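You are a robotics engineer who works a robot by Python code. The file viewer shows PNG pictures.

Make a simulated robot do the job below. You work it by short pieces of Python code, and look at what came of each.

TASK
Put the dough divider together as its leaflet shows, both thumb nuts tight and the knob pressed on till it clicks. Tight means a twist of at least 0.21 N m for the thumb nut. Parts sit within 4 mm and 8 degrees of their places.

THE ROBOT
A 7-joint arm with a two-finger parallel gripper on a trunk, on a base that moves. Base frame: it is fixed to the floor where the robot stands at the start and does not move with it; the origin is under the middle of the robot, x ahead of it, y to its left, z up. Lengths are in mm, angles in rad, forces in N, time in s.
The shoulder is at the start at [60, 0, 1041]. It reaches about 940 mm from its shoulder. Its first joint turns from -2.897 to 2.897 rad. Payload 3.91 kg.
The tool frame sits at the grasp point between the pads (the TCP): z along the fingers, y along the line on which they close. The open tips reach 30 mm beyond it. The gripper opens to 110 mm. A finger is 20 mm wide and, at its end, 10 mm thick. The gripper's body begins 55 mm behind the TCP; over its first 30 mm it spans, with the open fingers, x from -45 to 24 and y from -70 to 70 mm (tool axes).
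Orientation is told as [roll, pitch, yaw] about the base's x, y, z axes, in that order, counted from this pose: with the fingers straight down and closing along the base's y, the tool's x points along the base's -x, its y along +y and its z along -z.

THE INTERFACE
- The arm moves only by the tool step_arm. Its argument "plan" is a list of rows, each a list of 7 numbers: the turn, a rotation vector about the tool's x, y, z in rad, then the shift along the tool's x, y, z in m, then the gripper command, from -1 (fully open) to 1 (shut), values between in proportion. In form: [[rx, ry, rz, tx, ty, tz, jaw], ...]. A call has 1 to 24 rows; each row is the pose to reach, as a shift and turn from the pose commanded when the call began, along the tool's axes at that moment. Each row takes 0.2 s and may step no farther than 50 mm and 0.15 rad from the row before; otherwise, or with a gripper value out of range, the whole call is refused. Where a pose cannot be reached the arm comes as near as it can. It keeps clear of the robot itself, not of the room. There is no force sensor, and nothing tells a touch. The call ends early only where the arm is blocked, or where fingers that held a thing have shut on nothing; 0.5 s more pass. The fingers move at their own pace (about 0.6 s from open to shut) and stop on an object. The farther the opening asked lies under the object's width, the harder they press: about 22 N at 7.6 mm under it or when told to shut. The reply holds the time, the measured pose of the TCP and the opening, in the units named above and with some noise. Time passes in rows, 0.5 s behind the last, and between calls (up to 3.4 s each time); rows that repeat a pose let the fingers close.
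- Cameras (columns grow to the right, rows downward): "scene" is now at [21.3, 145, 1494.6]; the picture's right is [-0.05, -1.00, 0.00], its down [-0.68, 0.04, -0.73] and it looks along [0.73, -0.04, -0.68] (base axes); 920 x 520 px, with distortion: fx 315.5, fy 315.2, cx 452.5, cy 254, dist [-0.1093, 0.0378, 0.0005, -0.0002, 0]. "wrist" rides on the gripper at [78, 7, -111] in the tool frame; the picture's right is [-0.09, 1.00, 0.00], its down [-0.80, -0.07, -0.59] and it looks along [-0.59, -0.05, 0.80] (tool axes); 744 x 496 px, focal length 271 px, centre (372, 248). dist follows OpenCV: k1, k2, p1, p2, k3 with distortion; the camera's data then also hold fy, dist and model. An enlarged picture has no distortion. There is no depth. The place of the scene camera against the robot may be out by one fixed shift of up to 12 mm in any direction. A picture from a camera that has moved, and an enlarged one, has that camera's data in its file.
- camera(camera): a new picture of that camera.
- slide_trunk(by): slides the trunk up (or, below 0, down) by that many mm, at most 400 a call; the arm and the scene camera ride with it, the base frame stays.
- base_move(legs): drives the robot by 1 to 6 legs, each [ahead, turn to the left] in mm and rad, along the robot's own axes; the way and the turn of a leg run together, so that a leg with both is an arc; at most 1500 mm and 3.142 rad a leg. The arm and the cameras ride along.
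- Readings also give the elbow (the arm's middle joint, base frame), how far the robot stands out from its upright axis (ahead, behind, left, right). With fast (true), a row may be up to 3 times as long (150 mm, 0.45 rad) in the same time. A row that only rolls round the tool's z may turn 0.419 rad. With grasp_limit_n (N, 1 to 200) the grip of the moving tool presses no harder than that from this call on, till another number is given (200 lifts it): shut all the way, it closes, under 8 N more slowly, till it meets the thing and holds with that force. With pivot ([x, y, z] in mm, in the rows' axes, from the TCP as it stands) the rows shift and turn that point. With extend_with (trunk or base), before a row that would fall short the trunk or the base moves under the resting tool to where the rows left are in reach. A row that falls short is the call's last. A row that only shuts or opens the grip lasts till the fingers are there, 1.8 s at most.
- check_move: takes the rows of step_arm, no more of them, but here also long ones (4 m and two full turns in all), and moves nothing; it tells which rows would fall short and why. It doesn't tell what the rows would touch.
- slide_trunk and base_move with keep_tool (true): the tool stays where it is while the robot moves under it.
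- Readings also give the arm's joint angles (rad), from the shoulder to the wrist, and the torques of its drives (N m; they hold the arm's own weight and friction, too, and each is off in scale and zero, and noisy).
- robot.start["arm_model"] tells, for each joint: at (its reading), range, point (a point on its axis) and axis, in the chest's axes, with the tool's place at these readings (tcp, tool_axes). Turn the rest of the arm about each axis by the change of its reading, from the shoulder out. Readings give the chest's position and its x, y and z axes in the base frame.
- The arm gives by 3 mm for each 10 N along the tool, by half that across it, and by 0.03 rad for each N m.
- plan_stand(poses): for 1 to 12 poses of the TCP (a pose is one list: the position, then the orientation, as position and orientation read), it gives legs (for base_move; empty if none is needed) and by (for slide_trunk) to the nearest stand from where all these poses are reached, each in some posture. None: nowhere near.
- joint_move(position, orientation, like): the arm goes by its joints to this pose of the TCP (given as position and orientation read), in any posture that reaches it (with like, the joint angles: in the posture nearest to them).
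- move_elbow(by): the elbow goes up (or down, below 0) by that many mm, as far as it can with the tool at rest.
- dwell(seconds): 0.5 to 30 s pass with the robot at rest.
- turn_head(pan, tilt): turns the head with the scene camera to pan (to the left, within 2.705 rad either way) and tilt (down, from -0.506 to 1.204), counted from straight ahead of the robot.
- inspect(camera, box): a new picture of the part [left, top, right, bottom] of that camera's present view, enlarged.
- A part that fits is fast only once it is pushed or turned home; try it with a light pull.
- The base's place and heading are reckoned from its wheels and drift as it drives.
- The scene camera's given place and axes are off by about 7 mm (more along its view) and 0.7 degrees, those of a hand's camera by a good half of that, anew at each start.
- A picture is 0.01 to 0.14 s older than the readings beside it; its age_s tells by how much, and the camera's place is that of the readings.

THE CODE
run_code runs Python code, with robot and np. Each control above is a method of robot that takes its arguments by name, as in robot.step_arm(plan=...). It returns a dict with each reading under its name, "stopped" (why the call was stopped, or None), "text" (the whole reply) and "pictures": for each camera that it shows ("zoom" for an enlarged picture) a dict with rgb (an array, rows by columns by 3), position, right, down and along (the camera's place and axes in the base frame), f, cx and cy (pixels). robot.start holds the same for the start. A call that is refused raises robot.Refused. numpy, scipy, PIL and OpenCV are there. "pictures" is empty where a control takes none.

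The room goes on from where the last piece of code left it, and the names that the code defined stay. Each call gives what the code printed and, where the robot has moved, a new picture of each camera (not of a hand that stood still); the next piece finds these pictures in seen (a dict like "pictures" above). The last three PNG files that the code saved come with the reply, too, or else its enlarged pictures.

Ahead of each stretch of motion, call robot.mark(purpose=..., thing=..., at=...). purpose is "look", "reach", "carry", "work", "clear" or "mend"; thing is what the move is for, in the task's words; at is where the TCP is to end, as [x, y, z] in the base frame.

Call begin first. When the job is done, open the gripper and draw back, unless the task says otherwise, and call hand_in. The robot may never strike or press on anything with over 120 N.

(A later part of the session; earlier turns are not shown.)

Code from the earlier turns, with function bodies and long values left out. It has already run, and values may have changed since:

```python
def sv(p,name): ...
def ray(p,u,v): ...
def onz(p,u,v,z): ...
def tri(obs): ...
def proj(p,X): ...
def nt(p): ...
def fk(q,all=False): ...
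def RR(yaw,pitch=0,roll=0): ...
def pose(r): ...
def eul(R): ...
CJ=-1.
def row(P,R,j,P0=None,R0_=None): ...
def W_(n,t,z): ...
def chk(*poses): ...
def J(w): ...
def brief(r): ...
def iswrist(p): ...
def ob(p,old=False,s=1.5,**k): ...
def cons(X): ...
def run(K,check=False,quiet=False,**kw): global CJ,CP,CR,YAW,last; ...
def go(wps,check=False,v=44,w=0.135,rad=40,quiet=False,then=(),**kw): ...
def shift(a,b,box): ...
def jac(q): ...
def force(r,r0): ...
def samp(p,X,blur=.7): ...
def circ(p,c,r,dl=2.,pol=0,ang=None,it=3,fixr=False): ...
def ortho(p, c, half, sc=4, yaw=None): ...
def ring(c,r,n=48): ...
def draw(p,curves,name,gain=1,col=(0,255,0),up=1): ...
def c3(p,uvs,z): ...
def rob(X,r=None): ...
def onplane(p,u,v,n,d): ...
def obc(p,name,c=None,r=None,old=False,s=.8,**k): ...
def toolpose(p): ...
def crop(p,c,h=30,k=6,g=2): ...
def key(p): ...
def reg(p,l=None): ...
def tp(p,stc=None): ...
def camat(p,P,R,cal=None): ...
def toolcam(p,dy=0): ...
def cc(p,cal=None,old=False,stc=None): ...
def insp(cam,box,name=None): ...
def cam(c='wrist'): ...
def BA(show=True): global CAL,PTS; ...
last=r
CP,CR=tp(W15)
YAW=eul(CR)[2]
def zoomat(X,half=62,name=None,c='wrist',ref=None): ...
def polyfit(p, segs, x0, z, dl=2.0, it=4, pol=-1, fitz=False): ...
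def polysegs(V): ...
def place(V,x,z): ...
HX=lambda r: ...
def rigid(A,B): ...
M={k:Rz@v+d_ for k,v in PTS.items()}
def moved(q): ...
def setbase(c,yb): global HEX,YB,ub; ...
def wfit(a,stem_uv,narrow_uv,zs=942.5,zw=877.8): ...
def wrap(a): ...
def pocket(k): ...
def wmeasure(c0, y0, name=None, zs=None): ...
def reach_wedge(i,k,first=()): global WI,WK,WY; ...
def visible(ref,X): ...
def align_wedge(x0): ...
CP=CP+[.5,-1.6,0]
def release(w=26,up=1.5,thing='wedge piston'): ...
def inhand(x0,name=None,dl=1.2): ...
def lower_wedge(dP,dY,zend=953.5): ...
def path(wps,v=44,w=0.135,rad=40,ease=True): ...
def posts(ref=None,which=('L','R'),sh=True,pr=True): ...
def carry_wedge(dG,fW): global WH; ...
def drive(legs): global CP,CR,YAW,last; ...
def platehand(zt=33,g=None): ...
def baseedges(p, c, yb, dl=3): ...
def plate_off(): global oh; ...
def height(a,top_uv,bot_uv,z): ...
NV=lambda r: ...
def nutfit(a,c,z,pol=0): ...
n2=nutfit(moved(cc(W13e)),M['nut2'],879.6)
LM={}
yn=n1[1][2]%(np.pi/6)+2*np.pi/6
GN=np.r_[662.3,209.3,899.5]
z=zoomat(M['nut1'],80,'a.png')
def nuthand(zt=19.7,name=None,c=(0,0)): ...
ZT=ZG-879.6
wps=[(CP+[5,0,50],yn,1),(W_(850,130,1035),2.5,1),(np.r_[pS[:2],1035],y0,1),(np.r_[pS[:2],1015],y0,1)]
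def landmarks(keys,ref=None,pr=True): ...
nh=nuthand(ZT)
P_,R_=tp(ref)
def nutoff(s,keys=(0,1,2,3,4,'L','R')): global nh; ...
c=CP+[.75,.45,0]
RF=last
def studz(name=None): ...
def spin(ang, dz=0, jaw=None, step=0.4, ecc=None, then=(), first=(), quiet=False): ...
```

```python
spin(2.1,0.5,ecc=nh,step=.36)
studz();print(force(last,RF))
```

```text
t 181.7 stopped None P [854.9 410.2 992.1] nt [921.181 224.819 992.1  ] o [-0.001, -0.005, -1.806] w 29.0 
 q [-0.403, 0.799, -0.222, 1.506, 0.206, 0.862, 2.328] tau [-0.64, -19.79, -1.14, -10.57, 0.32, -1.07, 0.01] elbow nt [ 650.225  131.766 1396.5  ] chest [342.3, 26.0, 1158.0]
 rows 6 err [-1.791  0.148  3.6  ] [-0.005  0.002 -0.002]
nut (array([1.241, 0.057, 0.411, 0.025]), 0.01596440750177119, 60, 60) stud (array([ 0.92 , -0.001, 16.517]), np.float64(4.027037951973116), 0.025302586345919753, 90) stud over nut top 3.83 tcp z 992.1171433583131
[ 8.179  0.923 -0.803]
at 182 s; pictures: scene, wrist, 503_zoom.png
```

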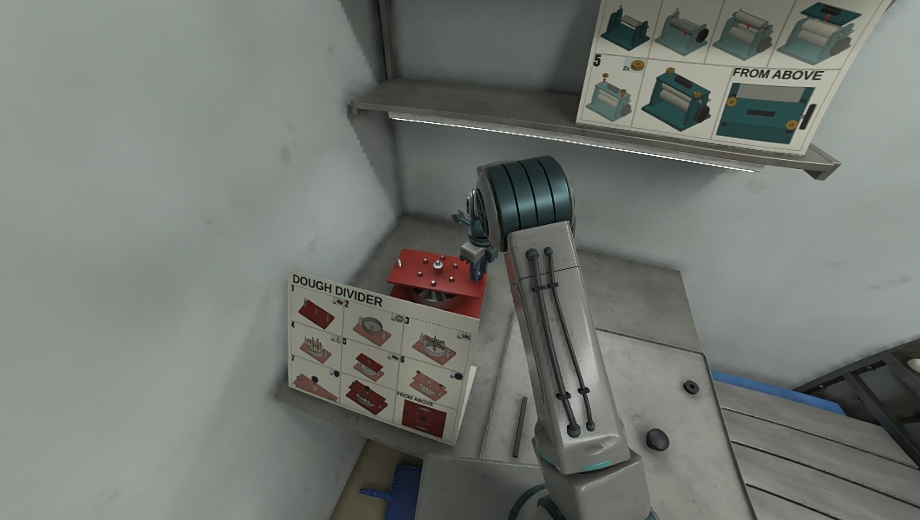

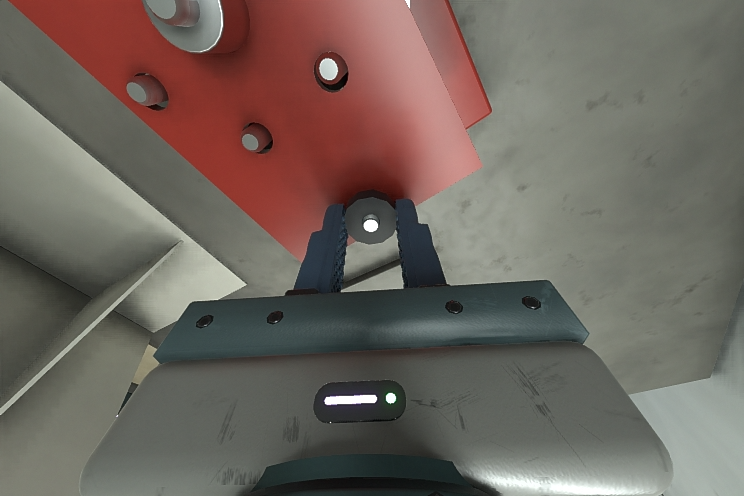

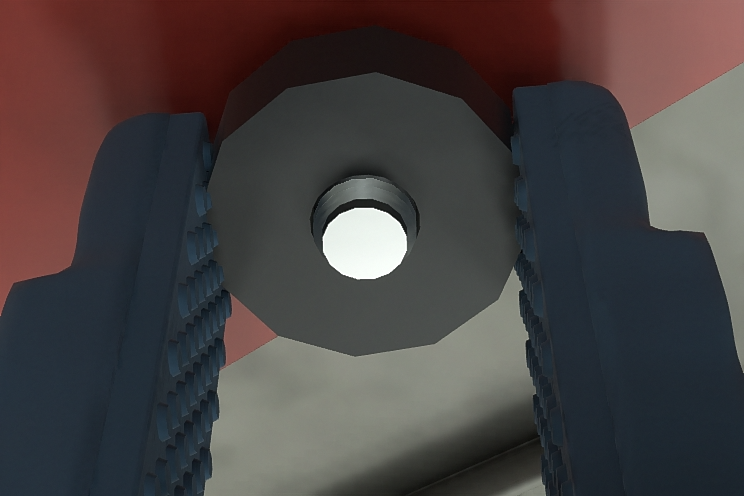

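```python
AXC=(CP+CR@np.r_[nh[:2],0])[:2];print(AXC)
def regrip(back,over,zoff=-1.):
    # open, wind back, close with the nut's top 19.8 mm under the TCP
    z=975.5-over+19.8+zoff;n=int(np.ceil(back/.41));P=np.r_[AXC,z]
    K=[np.r_[P,YAW,0,0,J(46)],np.r_[P,YAW,0,0,J(46)]]+[np.r_[P,YAW+back*s,0,0,J(46)] for s in np.arange(1,n+1)/n]
    K+=[np.r_[K[-1][:6],J(44)],np.r_[K[-1][:6],1]]
    run(np.array(K))
def studz(name=None,g=None):
    # heights from the fitted sizes are too coarse; use the stud's known height and the common axis
    z=insp('wrist',[310,185,434,268],name);a=toolcam(z);C=a['position'];zs=tp(z)[0][2]-975.6
    s=min((circ(a,[x,0,zs],4,dl=1.,pol=-1,it=4) for x in (-2,-1,0,1,2)),key=lambda s:abs(s[1]-4)+s[2]+(90-s[3])*.005)
    zn=zs+(OVER if g is None else g);best=None
    for y in (-.2,-.1,0,.1,.2):
        f=polyfit(a,polysegs(NV(16)),[s[0][0],s[0][1],y],zn,dl=1.2,pol=0)
        if best is None or f[1]+(60-f[2])*.002<best[1]+(60-best[2])*.002: best=f
    f=best;zt=C[2]+(zn-C[2])*(s[0][0]-C[0])/(f[0][0]-C[0])
    print('nut',f,'stud',s,'\n stud over nut top %.2f'%(zt-zs),'nut top in tool %.1f'%zt,'phase %.3f'%(f[0][2]%(np.pi/6)),'tau7',last['joint torques'][6]);return zt-zs
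OVER=3.83
regrip(4.712,OVER);OVER=studz()
spin(4.97,-1.3,step=.36);OVER=studz('a.png',OVER+1.19)
```

```text
[857.032 411.25 ]
t 185.8 stopped None P [856.3 413.3 991.5] nt [923.191 227.563 991.5  ] o [0.003, -0.003, 2.909] w 29.0 
 q [0.258, 0.972, 0.848, 1.501, -0.801, 1.044, -1.709] tau [-0.08, -20.02, 4.28, -7.14, -0.03, -0.07, -0.03] elbow nt [ 729.359  -22.091 1352.1  ] chest [342.6, 26.5, 1158.2]
 rows 16 err [-0.732  2.05   1.03 ] [-0.002  0.004  0.001]
nut (array([-0.696,  0.037, -0.108,  0.013]), 0.018077341752195712, 57, 60) stud (array([-0.657,  0.085, 16.515]), np.float64(4.005916502134302), 0.026403122883588814, 90) 
 stud over nut top 3.77 nut top in tool 20.3 phase 0.415 tau7 -0.03
t 189.1 stopped None P [856.3 413.  991.3] nt [923.129 227.269 991.3  ] o [-0.003, 0.003, -2.066] w 29.0 
 q [-0.433, 0.806, -0.271, 1.506, 0.264, 0.864, 2.545] tau [0.92, -18.64, -2.68, -7.45, -0.36, 0.07, 0.01] elbow nt [ 647.973  139.498 1395.5  ] chest [342.7, 27.7, 1158.5]
 rows 14 err [-0.732  1.75   2.13 ] [ 0.004  0.001 -0.004]
nut (array([-0.865, -0.006, -0.11 ,  0.083]), 0.021436602009342998, 59, 60) stud (array([-0.839, -0.022, 15.749]), np.float64(4.0255514579629095), 0.024039089369187305, 90) 
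 stud over nut top 4.92 nut top in tool 20.7 phase 0.413 tau7 0.01
at 189 s; pictures: scene, wrist, a.png
```

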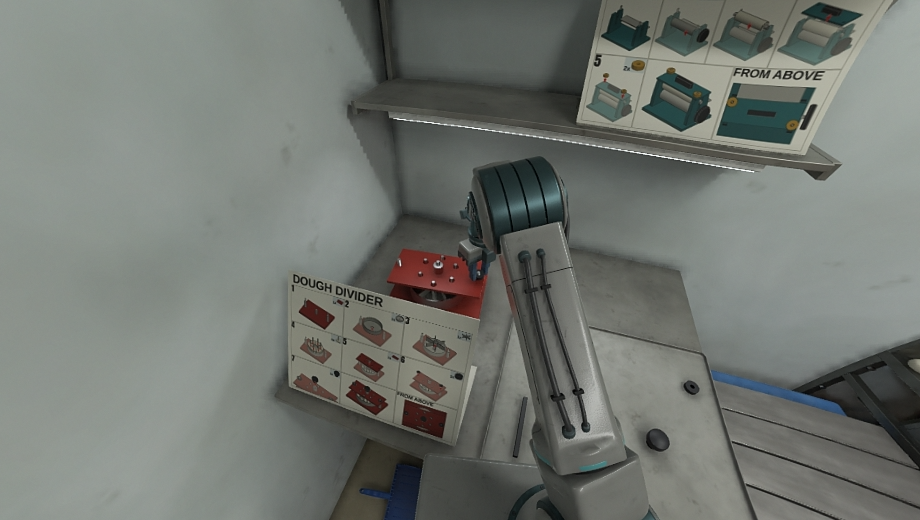

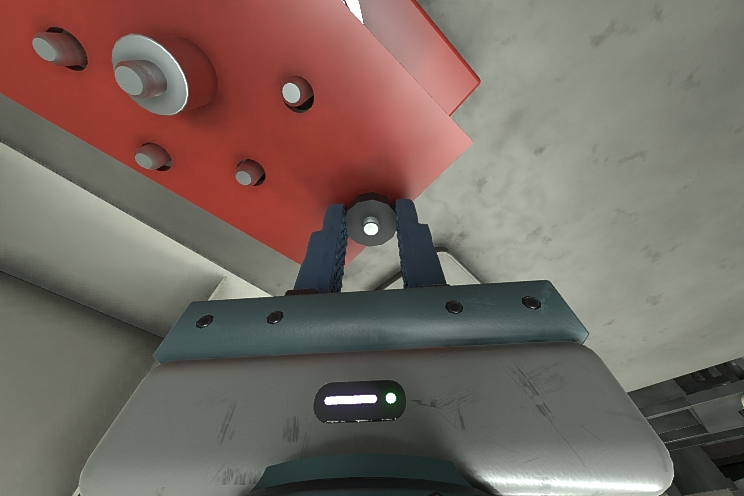

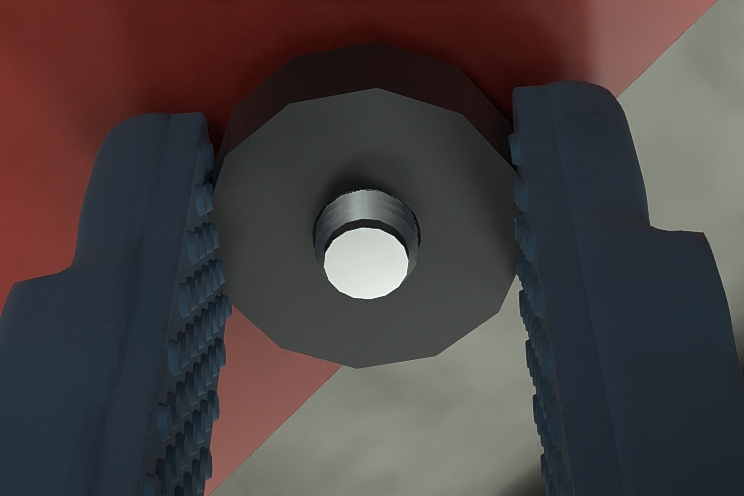

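```python
AXC=AXC+[-.2,-.3]
regrip(5.236,OVER,-1.5);OVER=studz()
spin(5.236,-1.3,step=.38);OVER=studz('a.png',OVER+1.25)
insp('scene',[430,230,530,290],'b.png')
```

```text
t 193.9 stopped None P [856.3 412.  990. ] nt [922.923 226.291 990.   ] o [-0.001, 0.0, -3.108] w 30.5 
 q [0.288, 1.004, 0.906, 1.506, -0.86, 1.065, -1.939] tau [0.06, -19.78, 4.54, -6.64, -0.05, -0.14, -0.03] elbow nt [ 732.604  -30.441 1343.8  ] chest [342.1, 27.2, 1157.8]
 rows 17 err [-0.532  1.05   1.115] [0.001 0.    0.001]
nut (array([-0.308,  0.048, -0.1  , -0.001]), 0.004129040292968835, 60, 60) stud (array([-0.339,  0.036, 14.544]), np.float64(3.9981521668889184), 0.026089989712772654, 90) 
 stud over nut top 4.96 nut top in tool 19.5 phase 0.424 tau7 -0.03
t 197.1 stopped None P [856.6 412.  989.6] nt [923.216 226.229 989.6  ] o [-0.002, 0.003, -2.062] w 30.5 
 q [-0.438, 0.806, -0.278, 1.51, 0.269, 0.859, 2.539] tau [0.04, -20.26, -1.42, -7.43, 0.05, 0.77, 0.01] elbow nt [ 645.646  140.092 1393.9  ] chest [342.1, 27.6, 1158.6]
 rows 14 err [-0.232  1.05   2.015] [0.004 0.    0.   ]
nut (array([-0.446,  0.045, -0.094,  0.053]), 0.02007074933414959, 60, 60) stud (array([-0.398,  0.039, 13.501]), np.float64(4.011838605048562), 0.026487689102377976, 90) 
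 stud over nut top 6.14 nut top in tool 19.6 phase 0.430 tau7 0.01
at 197 s; pictures: scene, wrist, a.png, b.png
```

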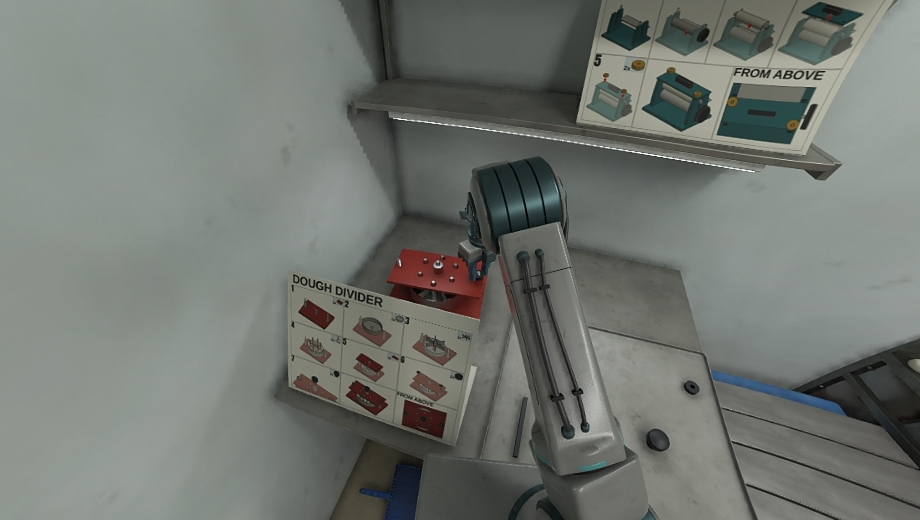

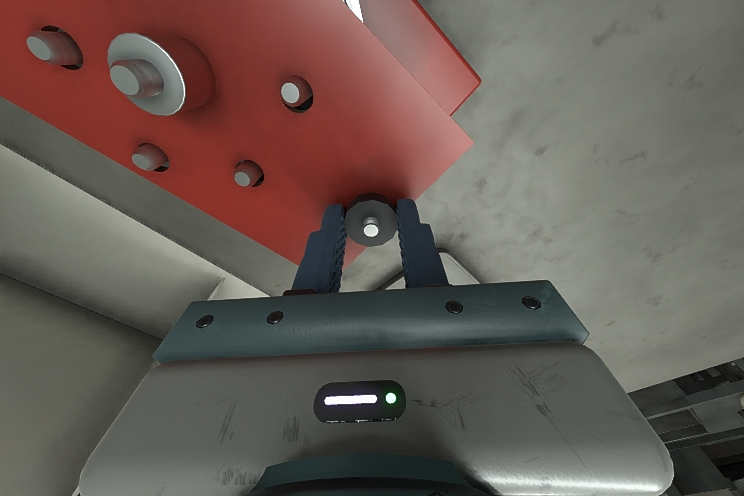

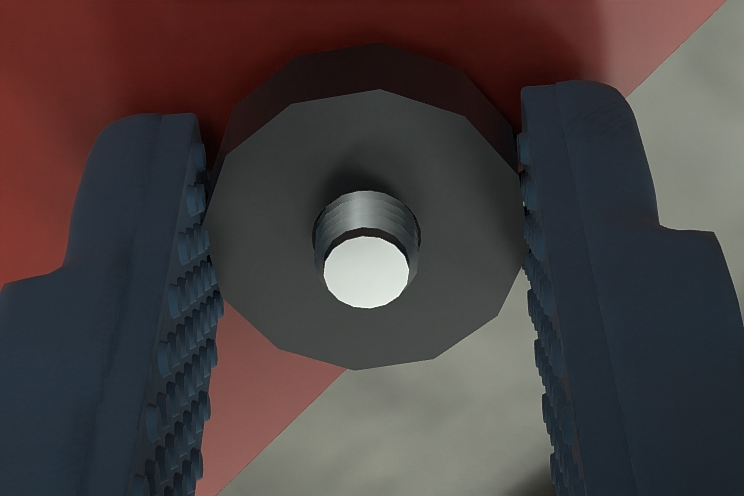

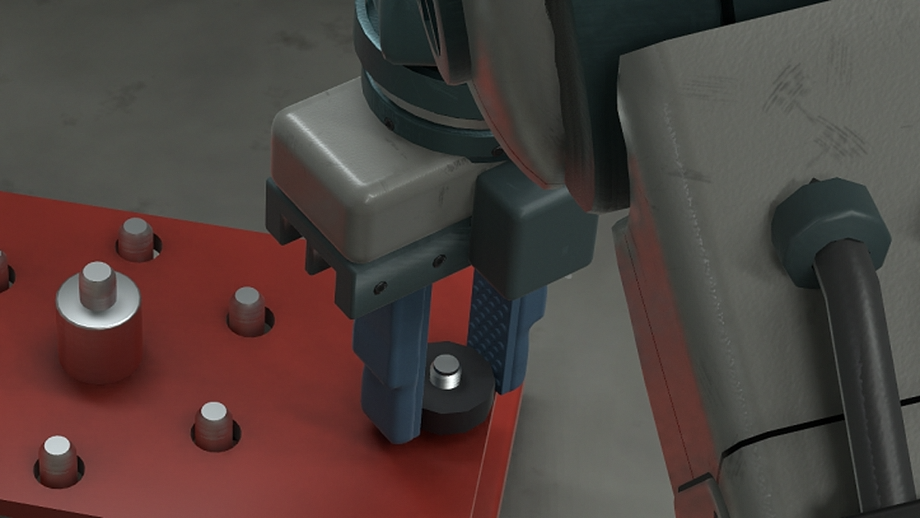

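```python
def regrip(back,over,zoff=-1.5,**kw):
    z=975.5-over+19.8+zoff;n=int(np.ceil(back/.41));P=np.r_[AXC,z]
    K=[np.r_[P,YAW,0,0,J(46)],np.r_[P,YAW,0,0,J(46)]]+[np.r_[P,YAW+back*s,0,0,J(46)] for s in np.arange(1,n+1)/n]
    K+=[np.r_[K[-1][:6],J(44)],np.r_[K[-1][:6],1]]
    run(np.array(K),**kw)
regrip(4.974,OVER,grasp_limit_n=13);OVER=studz()
spin(5.1,-1.25,step=.37);OVER=studz('a.png',OVER+1.2)
```

```text
t 202.0 stopped None P [857.2 412.3 988.5] nt [923.865 226.399 988.5  ] o [-0.001, 0.003, 2.914] w 29.0 
 q [0.271, 0.984, 0.866, 1.508, -0.827, 1.04, -1.696] tau [-0.19, -19.84, 4.07, -5.14, 0.22, 0.7, -0.01] elbow nt [ 731.851  -23.844 1349.3  ] chest [342.1, 27.3, 1158.3]
 rows 17 err [0.368 1.35  0.837] [ 0.    -0.003  0.002]
nut (array([-0.804,  0.016,  0.159, -0.01 ]), 0.022504126112737593, 58, 60) stud (array([-0.815,  0.015, 12.731]), np.float64(4.006230422233643), 0.026077180759752405, 90) 
 stud over nut top 6.15 nut top in tool 18.9 phase 0.159 tau7 -0.01
t 205.3 stopped None P [856.3 413.6 988. ] nt [923.253 227.856 988.   ] o [-0.002, 0.002, -2.184] w 31.2 
 q [-0.449, 0.815, -0.293, 1.504, 0.283, 0.864, 2.651] tau [0.28, -20.78, -1.41, -8.0, 0.08, 0.02, -0.01] elbow nt [ 646.851  140.961 1395.1  ] chest [341.8, 27.2, 1158.9]
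 rows 14 err [-0.532  2.65   1.587] [0.003 0.    0.004]
nut (array([-0.983,  0.056, -0.15 ,  0.085]), 0.0030536695520264334, 59, 60) stud (array([-0.779,  0.063, 12.671]), np.float64(4.011614156789764), 0.025955917835359887, 90) 
 stud over nut top 7.02 nut top in tool 19.7 phase 0.373 tau7 -0.01
at 205 s; pictures: scene, wrist, a.png
```

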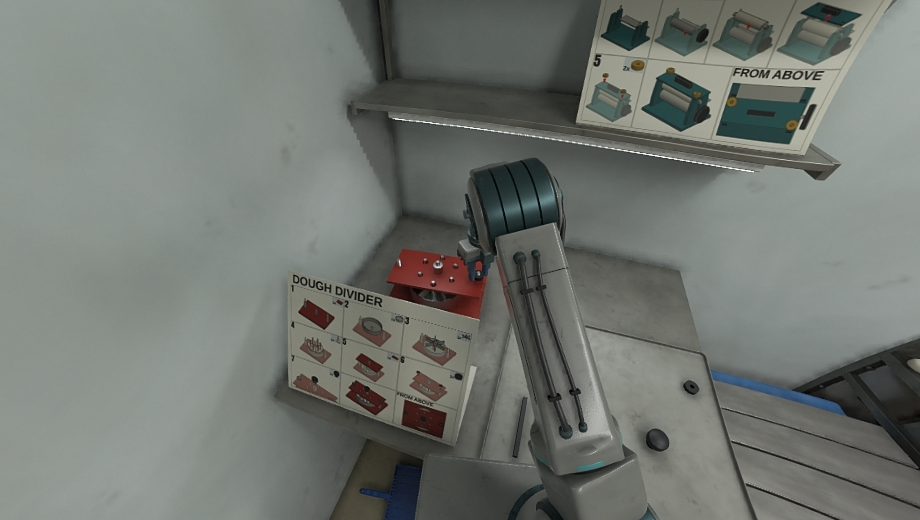

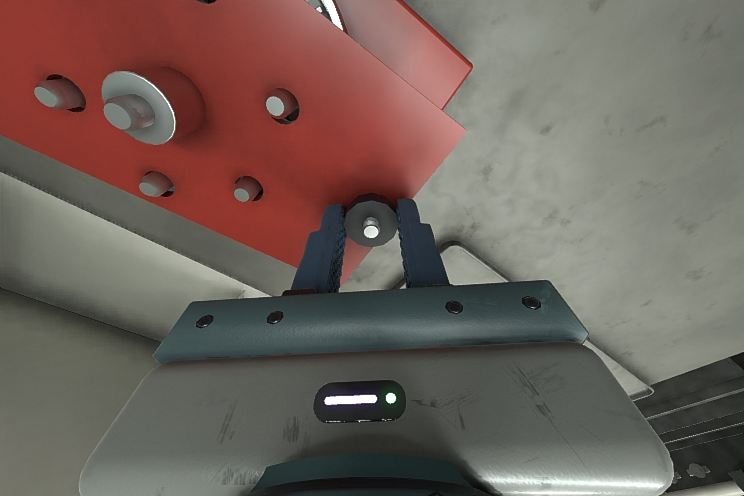

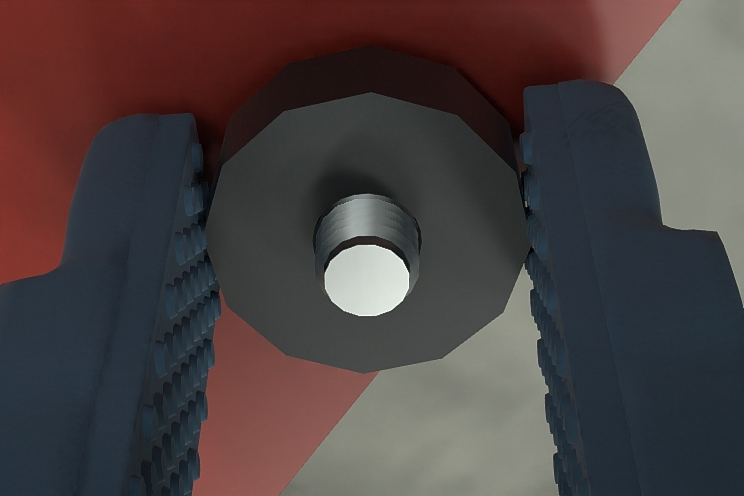

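```python
zz=toolcam(insp('wrist',[300,150,444,246]));o_,d_r=ray(zz,366,348);o2_,d2=ray(zz,368,413);xf=onz(zz,368,413,19.83)[0];print('nut height',(o_+d_r*(xf-o_[0])/d_r[0])[2]-19.83)
AXC=AXC+[-.1,-.3]
regrip(3.71,OVER,-1.,grasp_limit_n=200);OVER=studz()
for i in range(2):
    spin(.05,0,step=.025);studz()
    if abs(last['joint torques'][6])>.33: break
```

```text
nut height 14.705591940434502
t 209.4 stopped None P [855.1 413.2 987.9] nt [921.996 227.713 987.9  ] o [-0.001, 0.005, 1.527] w 28.6 
 q [0.11, 0.874, 0.578, 1.506, -0.553, 0.93, -0.475] tau [0.19, -21.5, 3.23, -9.45, -0.02, 0.01, -0.04] elbow nt [ 711.435   16.952 1377.   ] chest [341.9, 27.3, 1158.8]
 rows 14 err [-1.632  2.55   0.624] [-0.005 -0.001  0.005]
nut (array([-0.074,  0.056,  0.414, -0.02 ]), 0.021616671144174947, 60, 60) stud (array([-0.044,  0.074, 12.221]), np.float64(3.9992333160915994), 0.0184862407756341, 90) 
 stud over nut top 6.98 nut top in tool 19.2 phase 0.414 tau7 -0.04
t 210.6 stopped None P [855.  413.  987.9] nt [921.857 227.538 987.9  ] o [-0.002, 0.003, 1.484] w 28.6 
 q [0.106, 0.871, 0.569, 1.506, -0.545, 0.927, -0.442] tau [0.99, -22.21, 1.79, -9.85, -0.3, 0.22, 0.22] elbow nt [ 706.559   19.514 1378.   ] chest [341.9, 27.5, 1158.8]
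 rows 2 err [-1.732  2.35   0.624] [-0.003 -0.002  0.012]
nut (array([-0.598,  0.047,  0.381,  0.048]), 0.019693828551814993, 60, 60) stud (array([-0.613,  0.069, 12.816]), np.float64(4.018852779998691), 0.02582941525013238, 90) 
 stud over nut top 7.00 nut top in tool 19.8 phase 0.381 tau7 0.22
t 211.3 stopped None P [855.  412.8 987.9] nt [921.816 227.342 987.9  ] o [0.001, 0.001, 1.441] w 29.2 
 q [0.101, 0.867, 0.56, 1.508, -0.532, 0.923, -0.403] tau [1.47, -23.39, 1.96, -10.93, -0.09, -0.03, 0.3] elbow nt [ 707.821   20.167 1378.6  ] chest [342.0, 27.7, 1158.7]
 rows 2 err [-1.732  2.15   0.624] [-0.001  0.001  0.019]
nut (array([-0.763,  0.069, -0.155,  0.041]), 0.022663409021801514, 60, 60) stud (array([-0.786,  0.093, 12.798]), np.float64(4.017462804363098), 0.025148032554624944, 90) 
 stud over nut top 7.01 nut top in tool 19.8 phase 0.369 tau7 0.3
at 211 s; pictures: scene, wrist, 523_zoom.png, 525_zoom.png, 527_zoom.png
```

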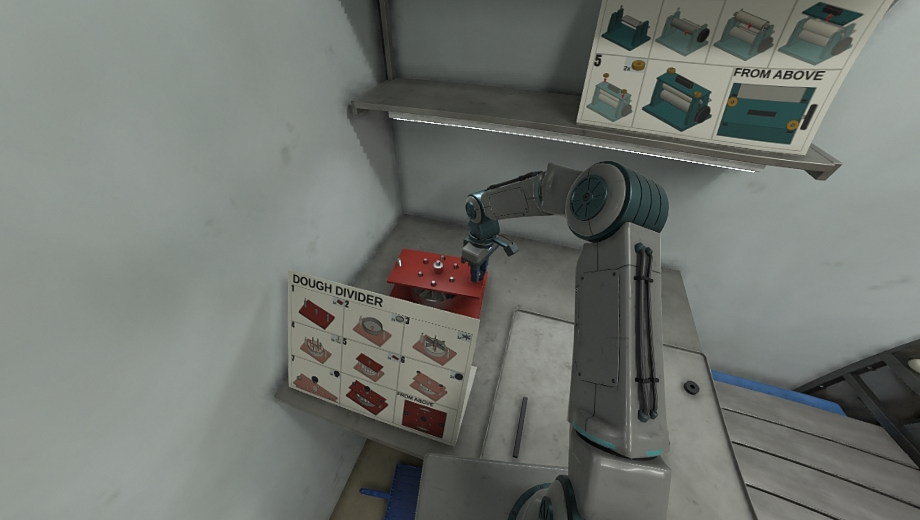

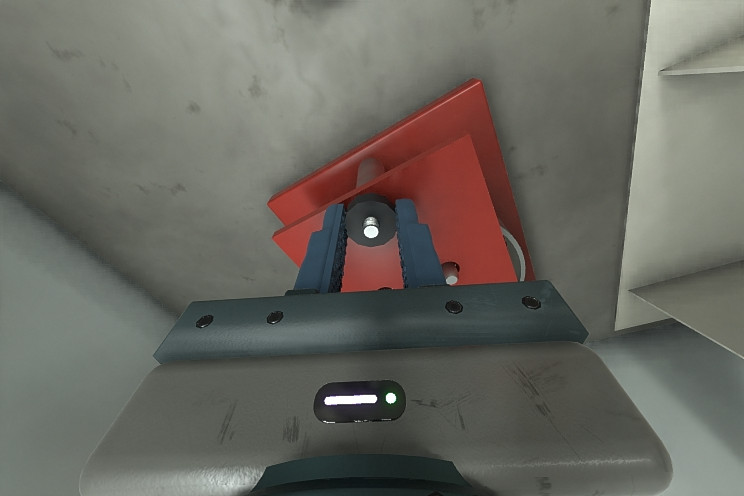

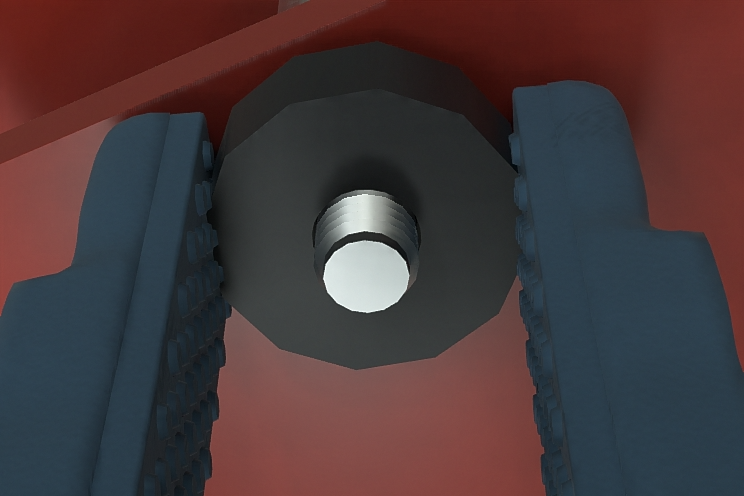

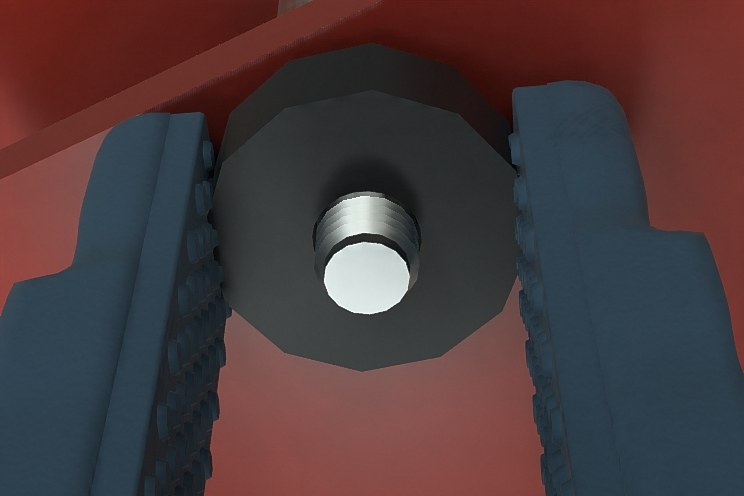

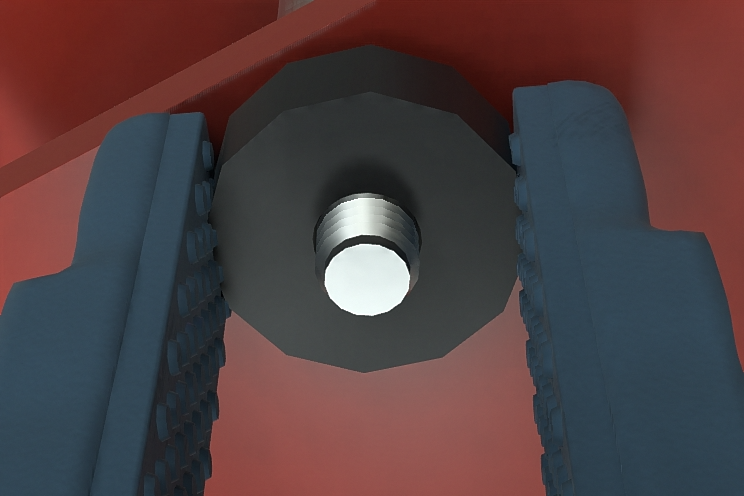

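```python
spin(.07,0,step=.035);studz('a.png')
for yy in (2.4,2.0):
    p=np.r_[M['Ltop'][:2],990];print(yy,chk((p+[0,0,50],RR(1.5)),(p,RR(yy)),(p,RR(.5)),(p,RR(-1)),(p,RR(-1.9))))
```

```text
t 211.9 stopped None P [855.  412.7 987.9] nt [921.795 227.244 987.9  ] o [0.003, 0.003, 1.374] w 29.2 
 q [0.091, 0.864, 0.543, 1.506, -0.518, 0.92, -0.349] tau [0.89, -22.16, 2.22, -10.1, 0.14, -0.32, 0.32] elbow nt [ 707.707   18.658 1381.4  ] chest [341.9, 27.3, 1158.9]
 rows 2 err [-1.732  2.05   0.624] [-0.002  0.004  0.022]
nut (array([-0.52 ,  0.083, -0.161, -0.023]), 0.018278319752360862, 59, 60) stud (array([-0.526,  0.119, 12.253]), np.float64(3.999913936421519), 0.024481447193906325, 90) 
 stud over nut top 6.99 nut top in tool 19.2 phase 0.362 tau7 0.32
2.4 every row is in reach
2.0 every row is in reach
at 212 s; pictures: scene, wrist, a.png
```

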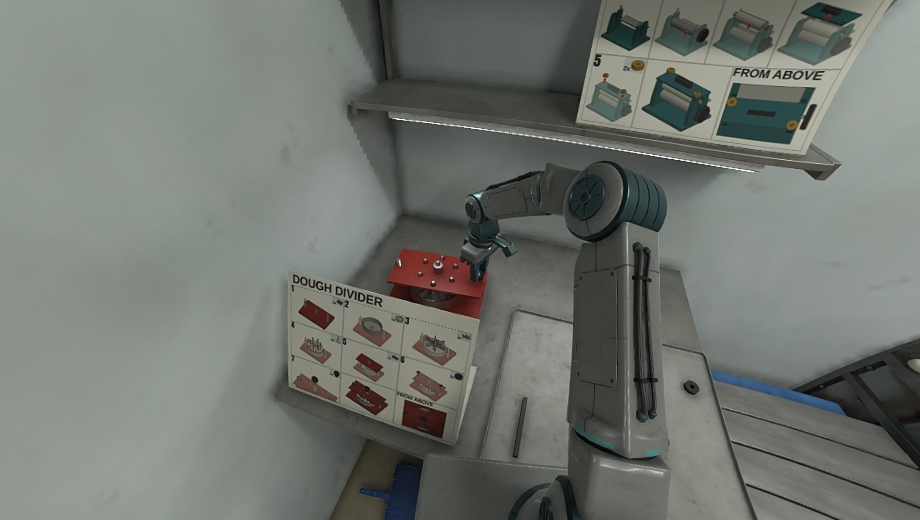

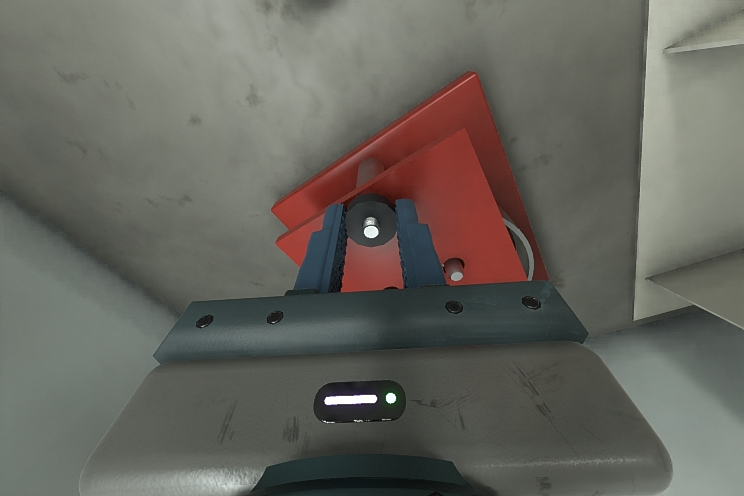

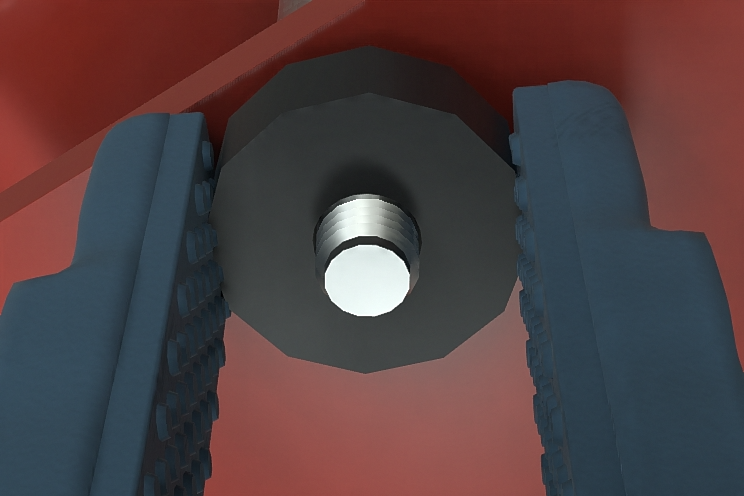

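```python
spin(.1,0,step=.05);studz()
assert last['joint torques'][6]>.29
release(46,1,'first thumb nut')
yn=n2[1][2]%(np.pi/6)+np.pi/6-.1;GN=np.r_[854.3,-176,899.5]
robot.mark(purpose='reach',thing='second thumb nut',at=list(GN))
wps=[(np.r_[CP[:2],1035],YAW,J(46)),(GN+[0,15,90],yn,J(46)),(GN+[0,0,17],yn,J(46))]
go(wps,v=[30,46,16],rad=[15,30])
z=zoomat(M['nut2'],80,'a.png');n2=nutfit(cc(z),GN,879.8);P_,R_=tp(z);print(P_-CP,n2[0]-P_,eul(R_))
insp('scene',[370,220,510,300],'b.png')
WK6=zoomat(np.array([700,-105,890]),70,'c.png')
```

```text
t 212.7 stopped None P [854.8 411.6 987.4] nt [921.372 226.209 987.4  ] o [0.002, -0.001, 1.264] w 29.9 
 q [0.077, 0.855, 0.517, 1.511, -0.494, 0.908, -0.255] tau [1.03, -21.6, 1.67, -10.81, -0.07, -0.21, 0.27] elbow nt [ 704.95    24.964 1384.6  ] chest [341.8, 27.5, 1158.8]
 rows 2 err [-1.932  0.95   0.124] [0.002 0.002 0.012]
nut (array([-1.162,  0.069, -0.232,  0.012]), 0.016758719693485254, 59, 60) stud (array([-1.214,  0.058, 12.804]), np.float64(4.008205715125646), 0.024764432109059653, 90) 
 stud over nut top 7.06 nut top in tool 19.9 phase 0.292 tau7 0.27
Traceback (most recent call last):
  File "code93", line 3, in <module>
    assert last['joint torques'][6]>.29
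           ^^^^^^^^^^^^^^^^^^^^^^^^^^^^
AssertionError
at 213 s; pictures: scene, wrist, 535_zoom.png
```

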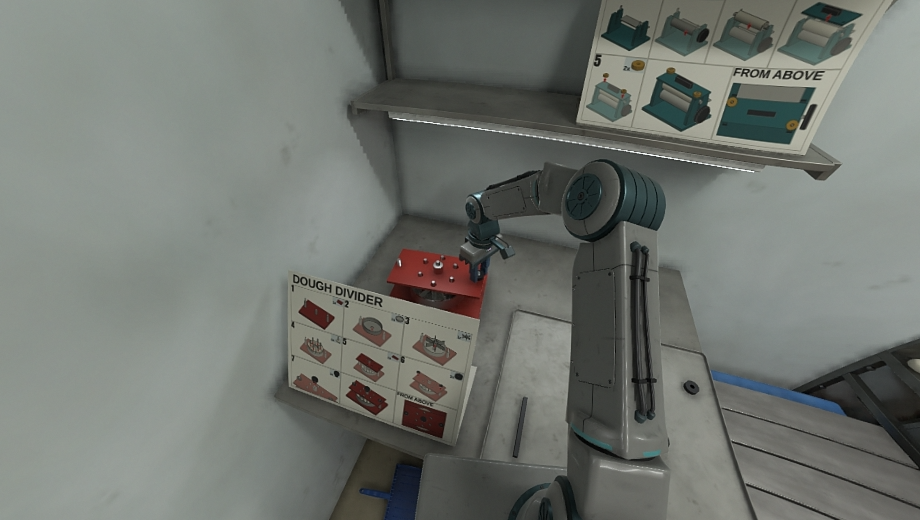

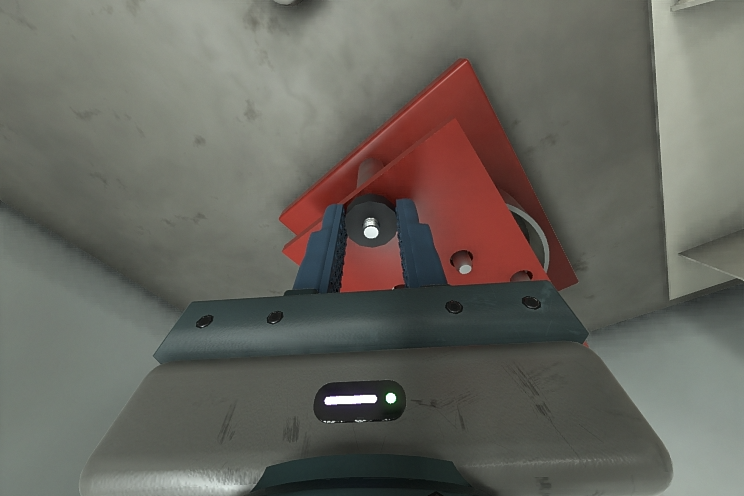

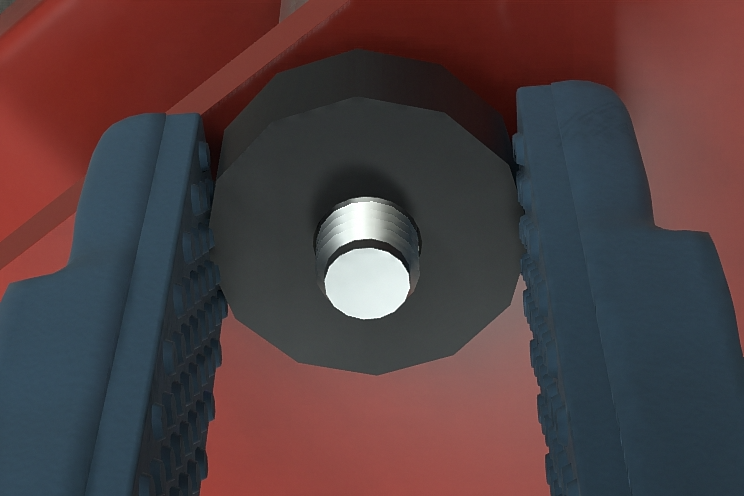

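```python
release(46,1,'first thumb nut')
yn=n2[1][2]%(np.pi/6)+np.pi/6-.1;GN=np.r_[854.3,-176,899.5]
robot.mark(purpose='reach',thing='second thumb nut',at=list(GN))
wps=[(np.r_[CP[:2],1035],YAW,J(46)),(GN+[0,15,90],yn,J(46)),(GN+[0,0,17],yn,J(46))]
go(wps,v=[30,46,16],rad=[15,30])
z=zoomat(M['nut2'],80,'a.png');n2=nutfit(cc(z),GN,879.8);P_,R_=tp(z);print(P_-CP,n2[0]-P_,eul(R_))
insp('scene',[370,220,510,300],'b.png')
```

```text
t 218.5 stopped None P [ 854.8 -173.7  915.9] nt [ 800.506 -346.475  915.9  ] o [0.002, -0.001, 0.897] w 46.0 
 q [1.138, 0.817, 0.356, 1.812, -0.466, 0.599, -0.979] tau [-0.16, -18.86, 1.45, -6.13, -0.06, -0.06, 0.01] elbow nt [ 592.245 -264.502 1393.3  ] chest [342.5, 27.8, 1158.9]
 rows 20 err [ 0.5  2.3 -0.6] [0.002 0.001 0.004]
(array([ 854.041, -175.933,  879.8  ]), np.float64(5.243073205999125), 0.0260038321827607, 90) (array([ 854.045, -175.951,   -0.053,   -0.123]), 0.019051671850326177, 60, 60) 0.4703157530548552
[ 0.223  1.888 -0.498] [ -0.482  -1.821 -36.202] [ 0.003 -0.     0.896]
at 219 s; pictures: scene, wrist, a.png, b.png
```

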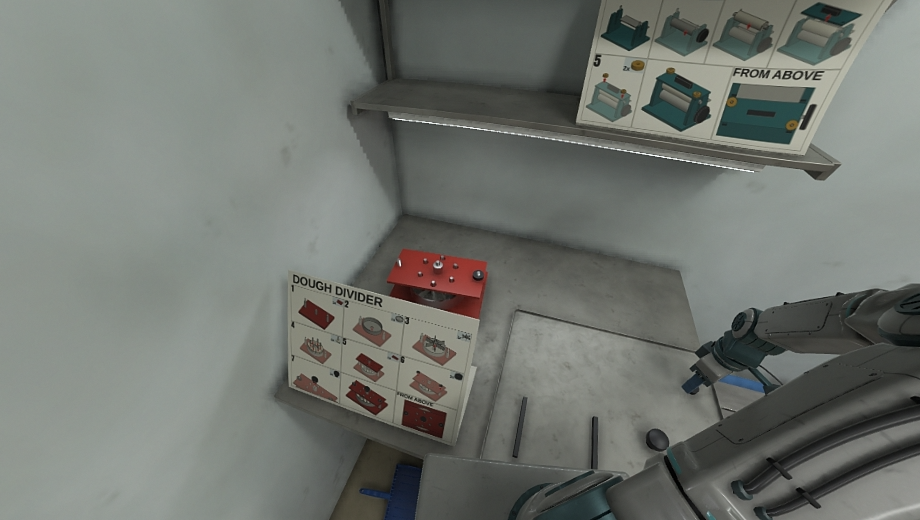

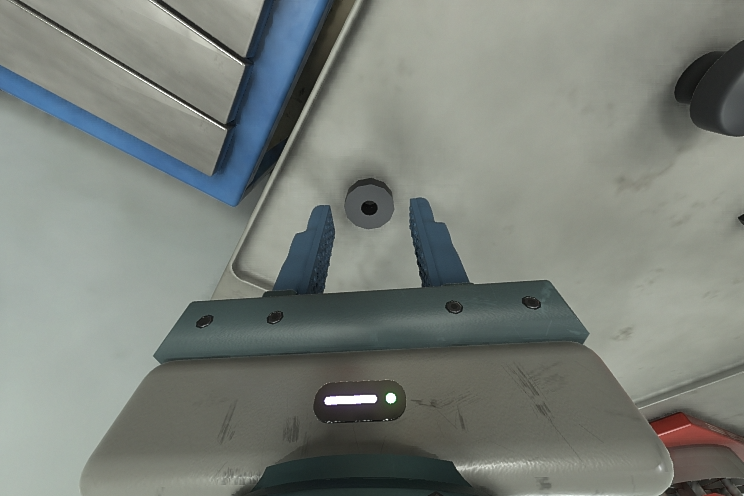

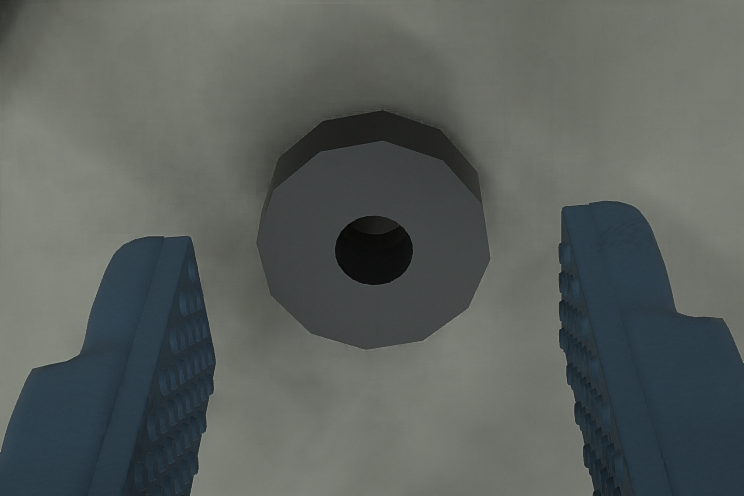

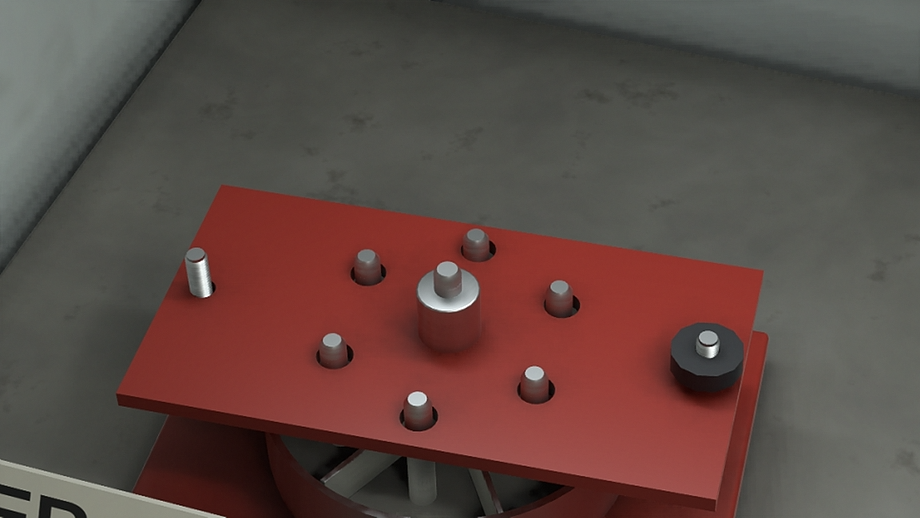

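```python
go([(CP+[-.2,-1.2,-17.3],yn,J(44))],v=7,then=[1,1])
ZG=tp(cam())[0][2];ZT=ZG-879.4;print(ZG)
def nuthand(zt=19.7,name=None,c=(0,0)):
    z=insp('wrist',[310,185,434,268],name);a=toolcam(z)
    h=circ(a,[c[0],c[1],zt],5.27,dl=2,pol=1,it=4);c=h[0] if abs(h[1]-5.27)<.15 and h[2]<.06 else c
    f=min((polyfit(a,polysegs(NV(16)),[c[0],c[1],y],zt,dl=.8,pol=0) for y in (-.2,-.1,0,.1,.2)),key=lambda f:f[1]+(60-f[2])*.002);print('nut in hand',h,f);return np.r_[f[0][:2],zt]
nh=nuthand(ZT)
y0=3.0;pS=M['Ltop']-RR(y0)@[nh[0],nh[1],0]+[1,-1.2,0]
robot.mark(purpose='carry',thing='second thumb nut',at=list(np.r_[pS[:2],993]))
wps=[(CP+[0,5,90],yn,1),(W_(900,200,1065),2.1,1),(np.r_[pS[:2],1058],y0,1),(np.r_[pS[:2],1030],y0,1)]
go(wps,check=True,v=[35,46,44,12],w=.145,rad=[30,60,15])
```

```text
t 220.4 stopped None P [ 854.4 -174.6  899.7] nt [ 799.929 -347.273  899.7  ] o [0.004, -0.001, 0.897] w 30.8 
 q [1.126, 0.853, 0.339, 1.803, -0.478, 0.571, -0.972] tau [0.18, -18.87, 1.39, -6.16, -0.04, 0.03, 0.0] elbow nt [ 595.013 -269.787 1380.8  ] chest [342.5, 27.8, 1158.9]
 rows 7 err [0.3 2.6 0.5] [0.003 0.002 0.004]
899.1975513140969
nut in hand (array([ 0.017,  0.066, 19.798]), np.float64(5.294136173140044), 0.025977431940237494, 90) (array([ 0.023,  0.052, -0.096,  0.013]), 0.021192983720930363, 60, 60)
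24 every row is in reach
at 220 s; pictures: scene, wrist, 545_zoom.png
```

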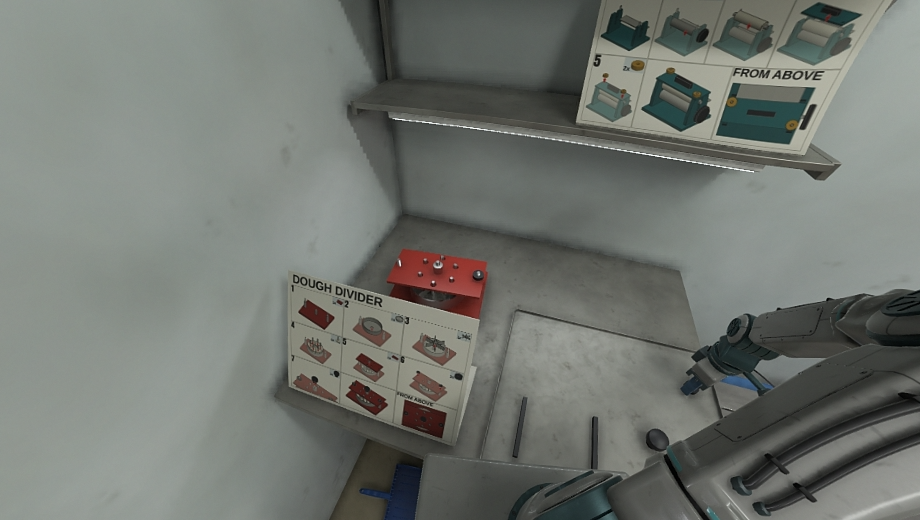

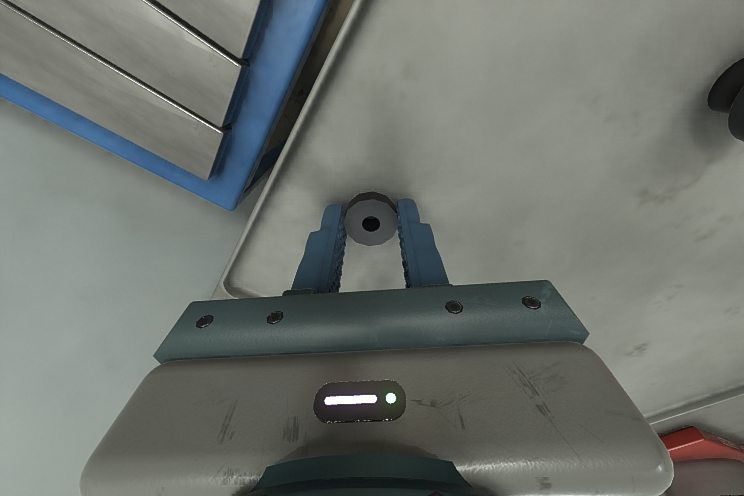

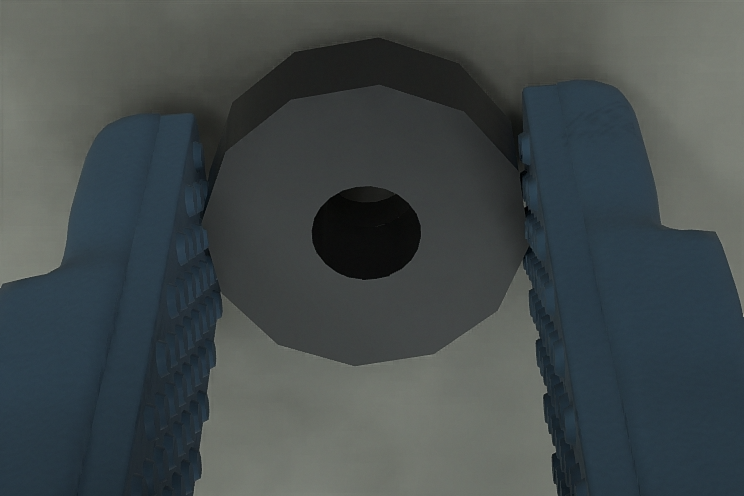

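```python
wps[-1]=(np.r_[pS[:2],1024],y0,1)
go(wps,v=[35,46,44,12],w=.145,rad=[30,60,15])
def nutoff(s,keys=(0,1,2,3,4,'L','R')):
    global nh
    nh=nuthand(ZT,c=nh);ref=cam();trf=landmarks([k for k in keys if k!=s],ref,pr=False);P_,R_=tp(ref);nb=P_+R_@(nh+[0,0,14.8]);o=trf(LM[s])-nb;print('stud',trf(LM[s]),'nut bottom',nb,'off',o,'cmd err',P_-CP);return o
insp('scene',[330,170,600,330],'b.png');insp('wrist',[300,130,444,226],'a.png')
o=nutoff('L')
```

```text
t 225.6 stopped None P [ 788.2  633.6 1024.5] nt [ 902.052  457.177 1024.5  ] o [-0.004, 0.005, 2.997] w 30.8 
 q [-0.293, 1.206, 0.831, 0.785, -0.785, 1.372, -1.731] tau [0.28, -24.95, 3.33, -7.37, 0.05, -0.04, -0.01] elbow nt [ 705.768  166.853 1270.   ] chest [342.5, 28.0, 1159.1]
 rows 24 err [-1.939  2.047  0.5  ] [ 0.003 -0.006 -0.003]
nut in hand (array([-0.018,  0.063, 19.798]), np.float64(5.29961996296591), 0.025604645950242144, 77) (array([-0.013,  0.052, -0.092,  0.003]), 0.02215619953969824, 60, 60)
landmarks 4 [-0.066 -0.465 -0.141 -0.001] rms 0.008364817547553994
stud [789.053 632.542 975.381] nut bottom [789.223 632.817 989.501] off [ -0.17   -0.275 -14.12 ] cmd err [-1.141  1.252  0.098]
at 226 s; pictures: scene, wrist, b.png, a.png
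```

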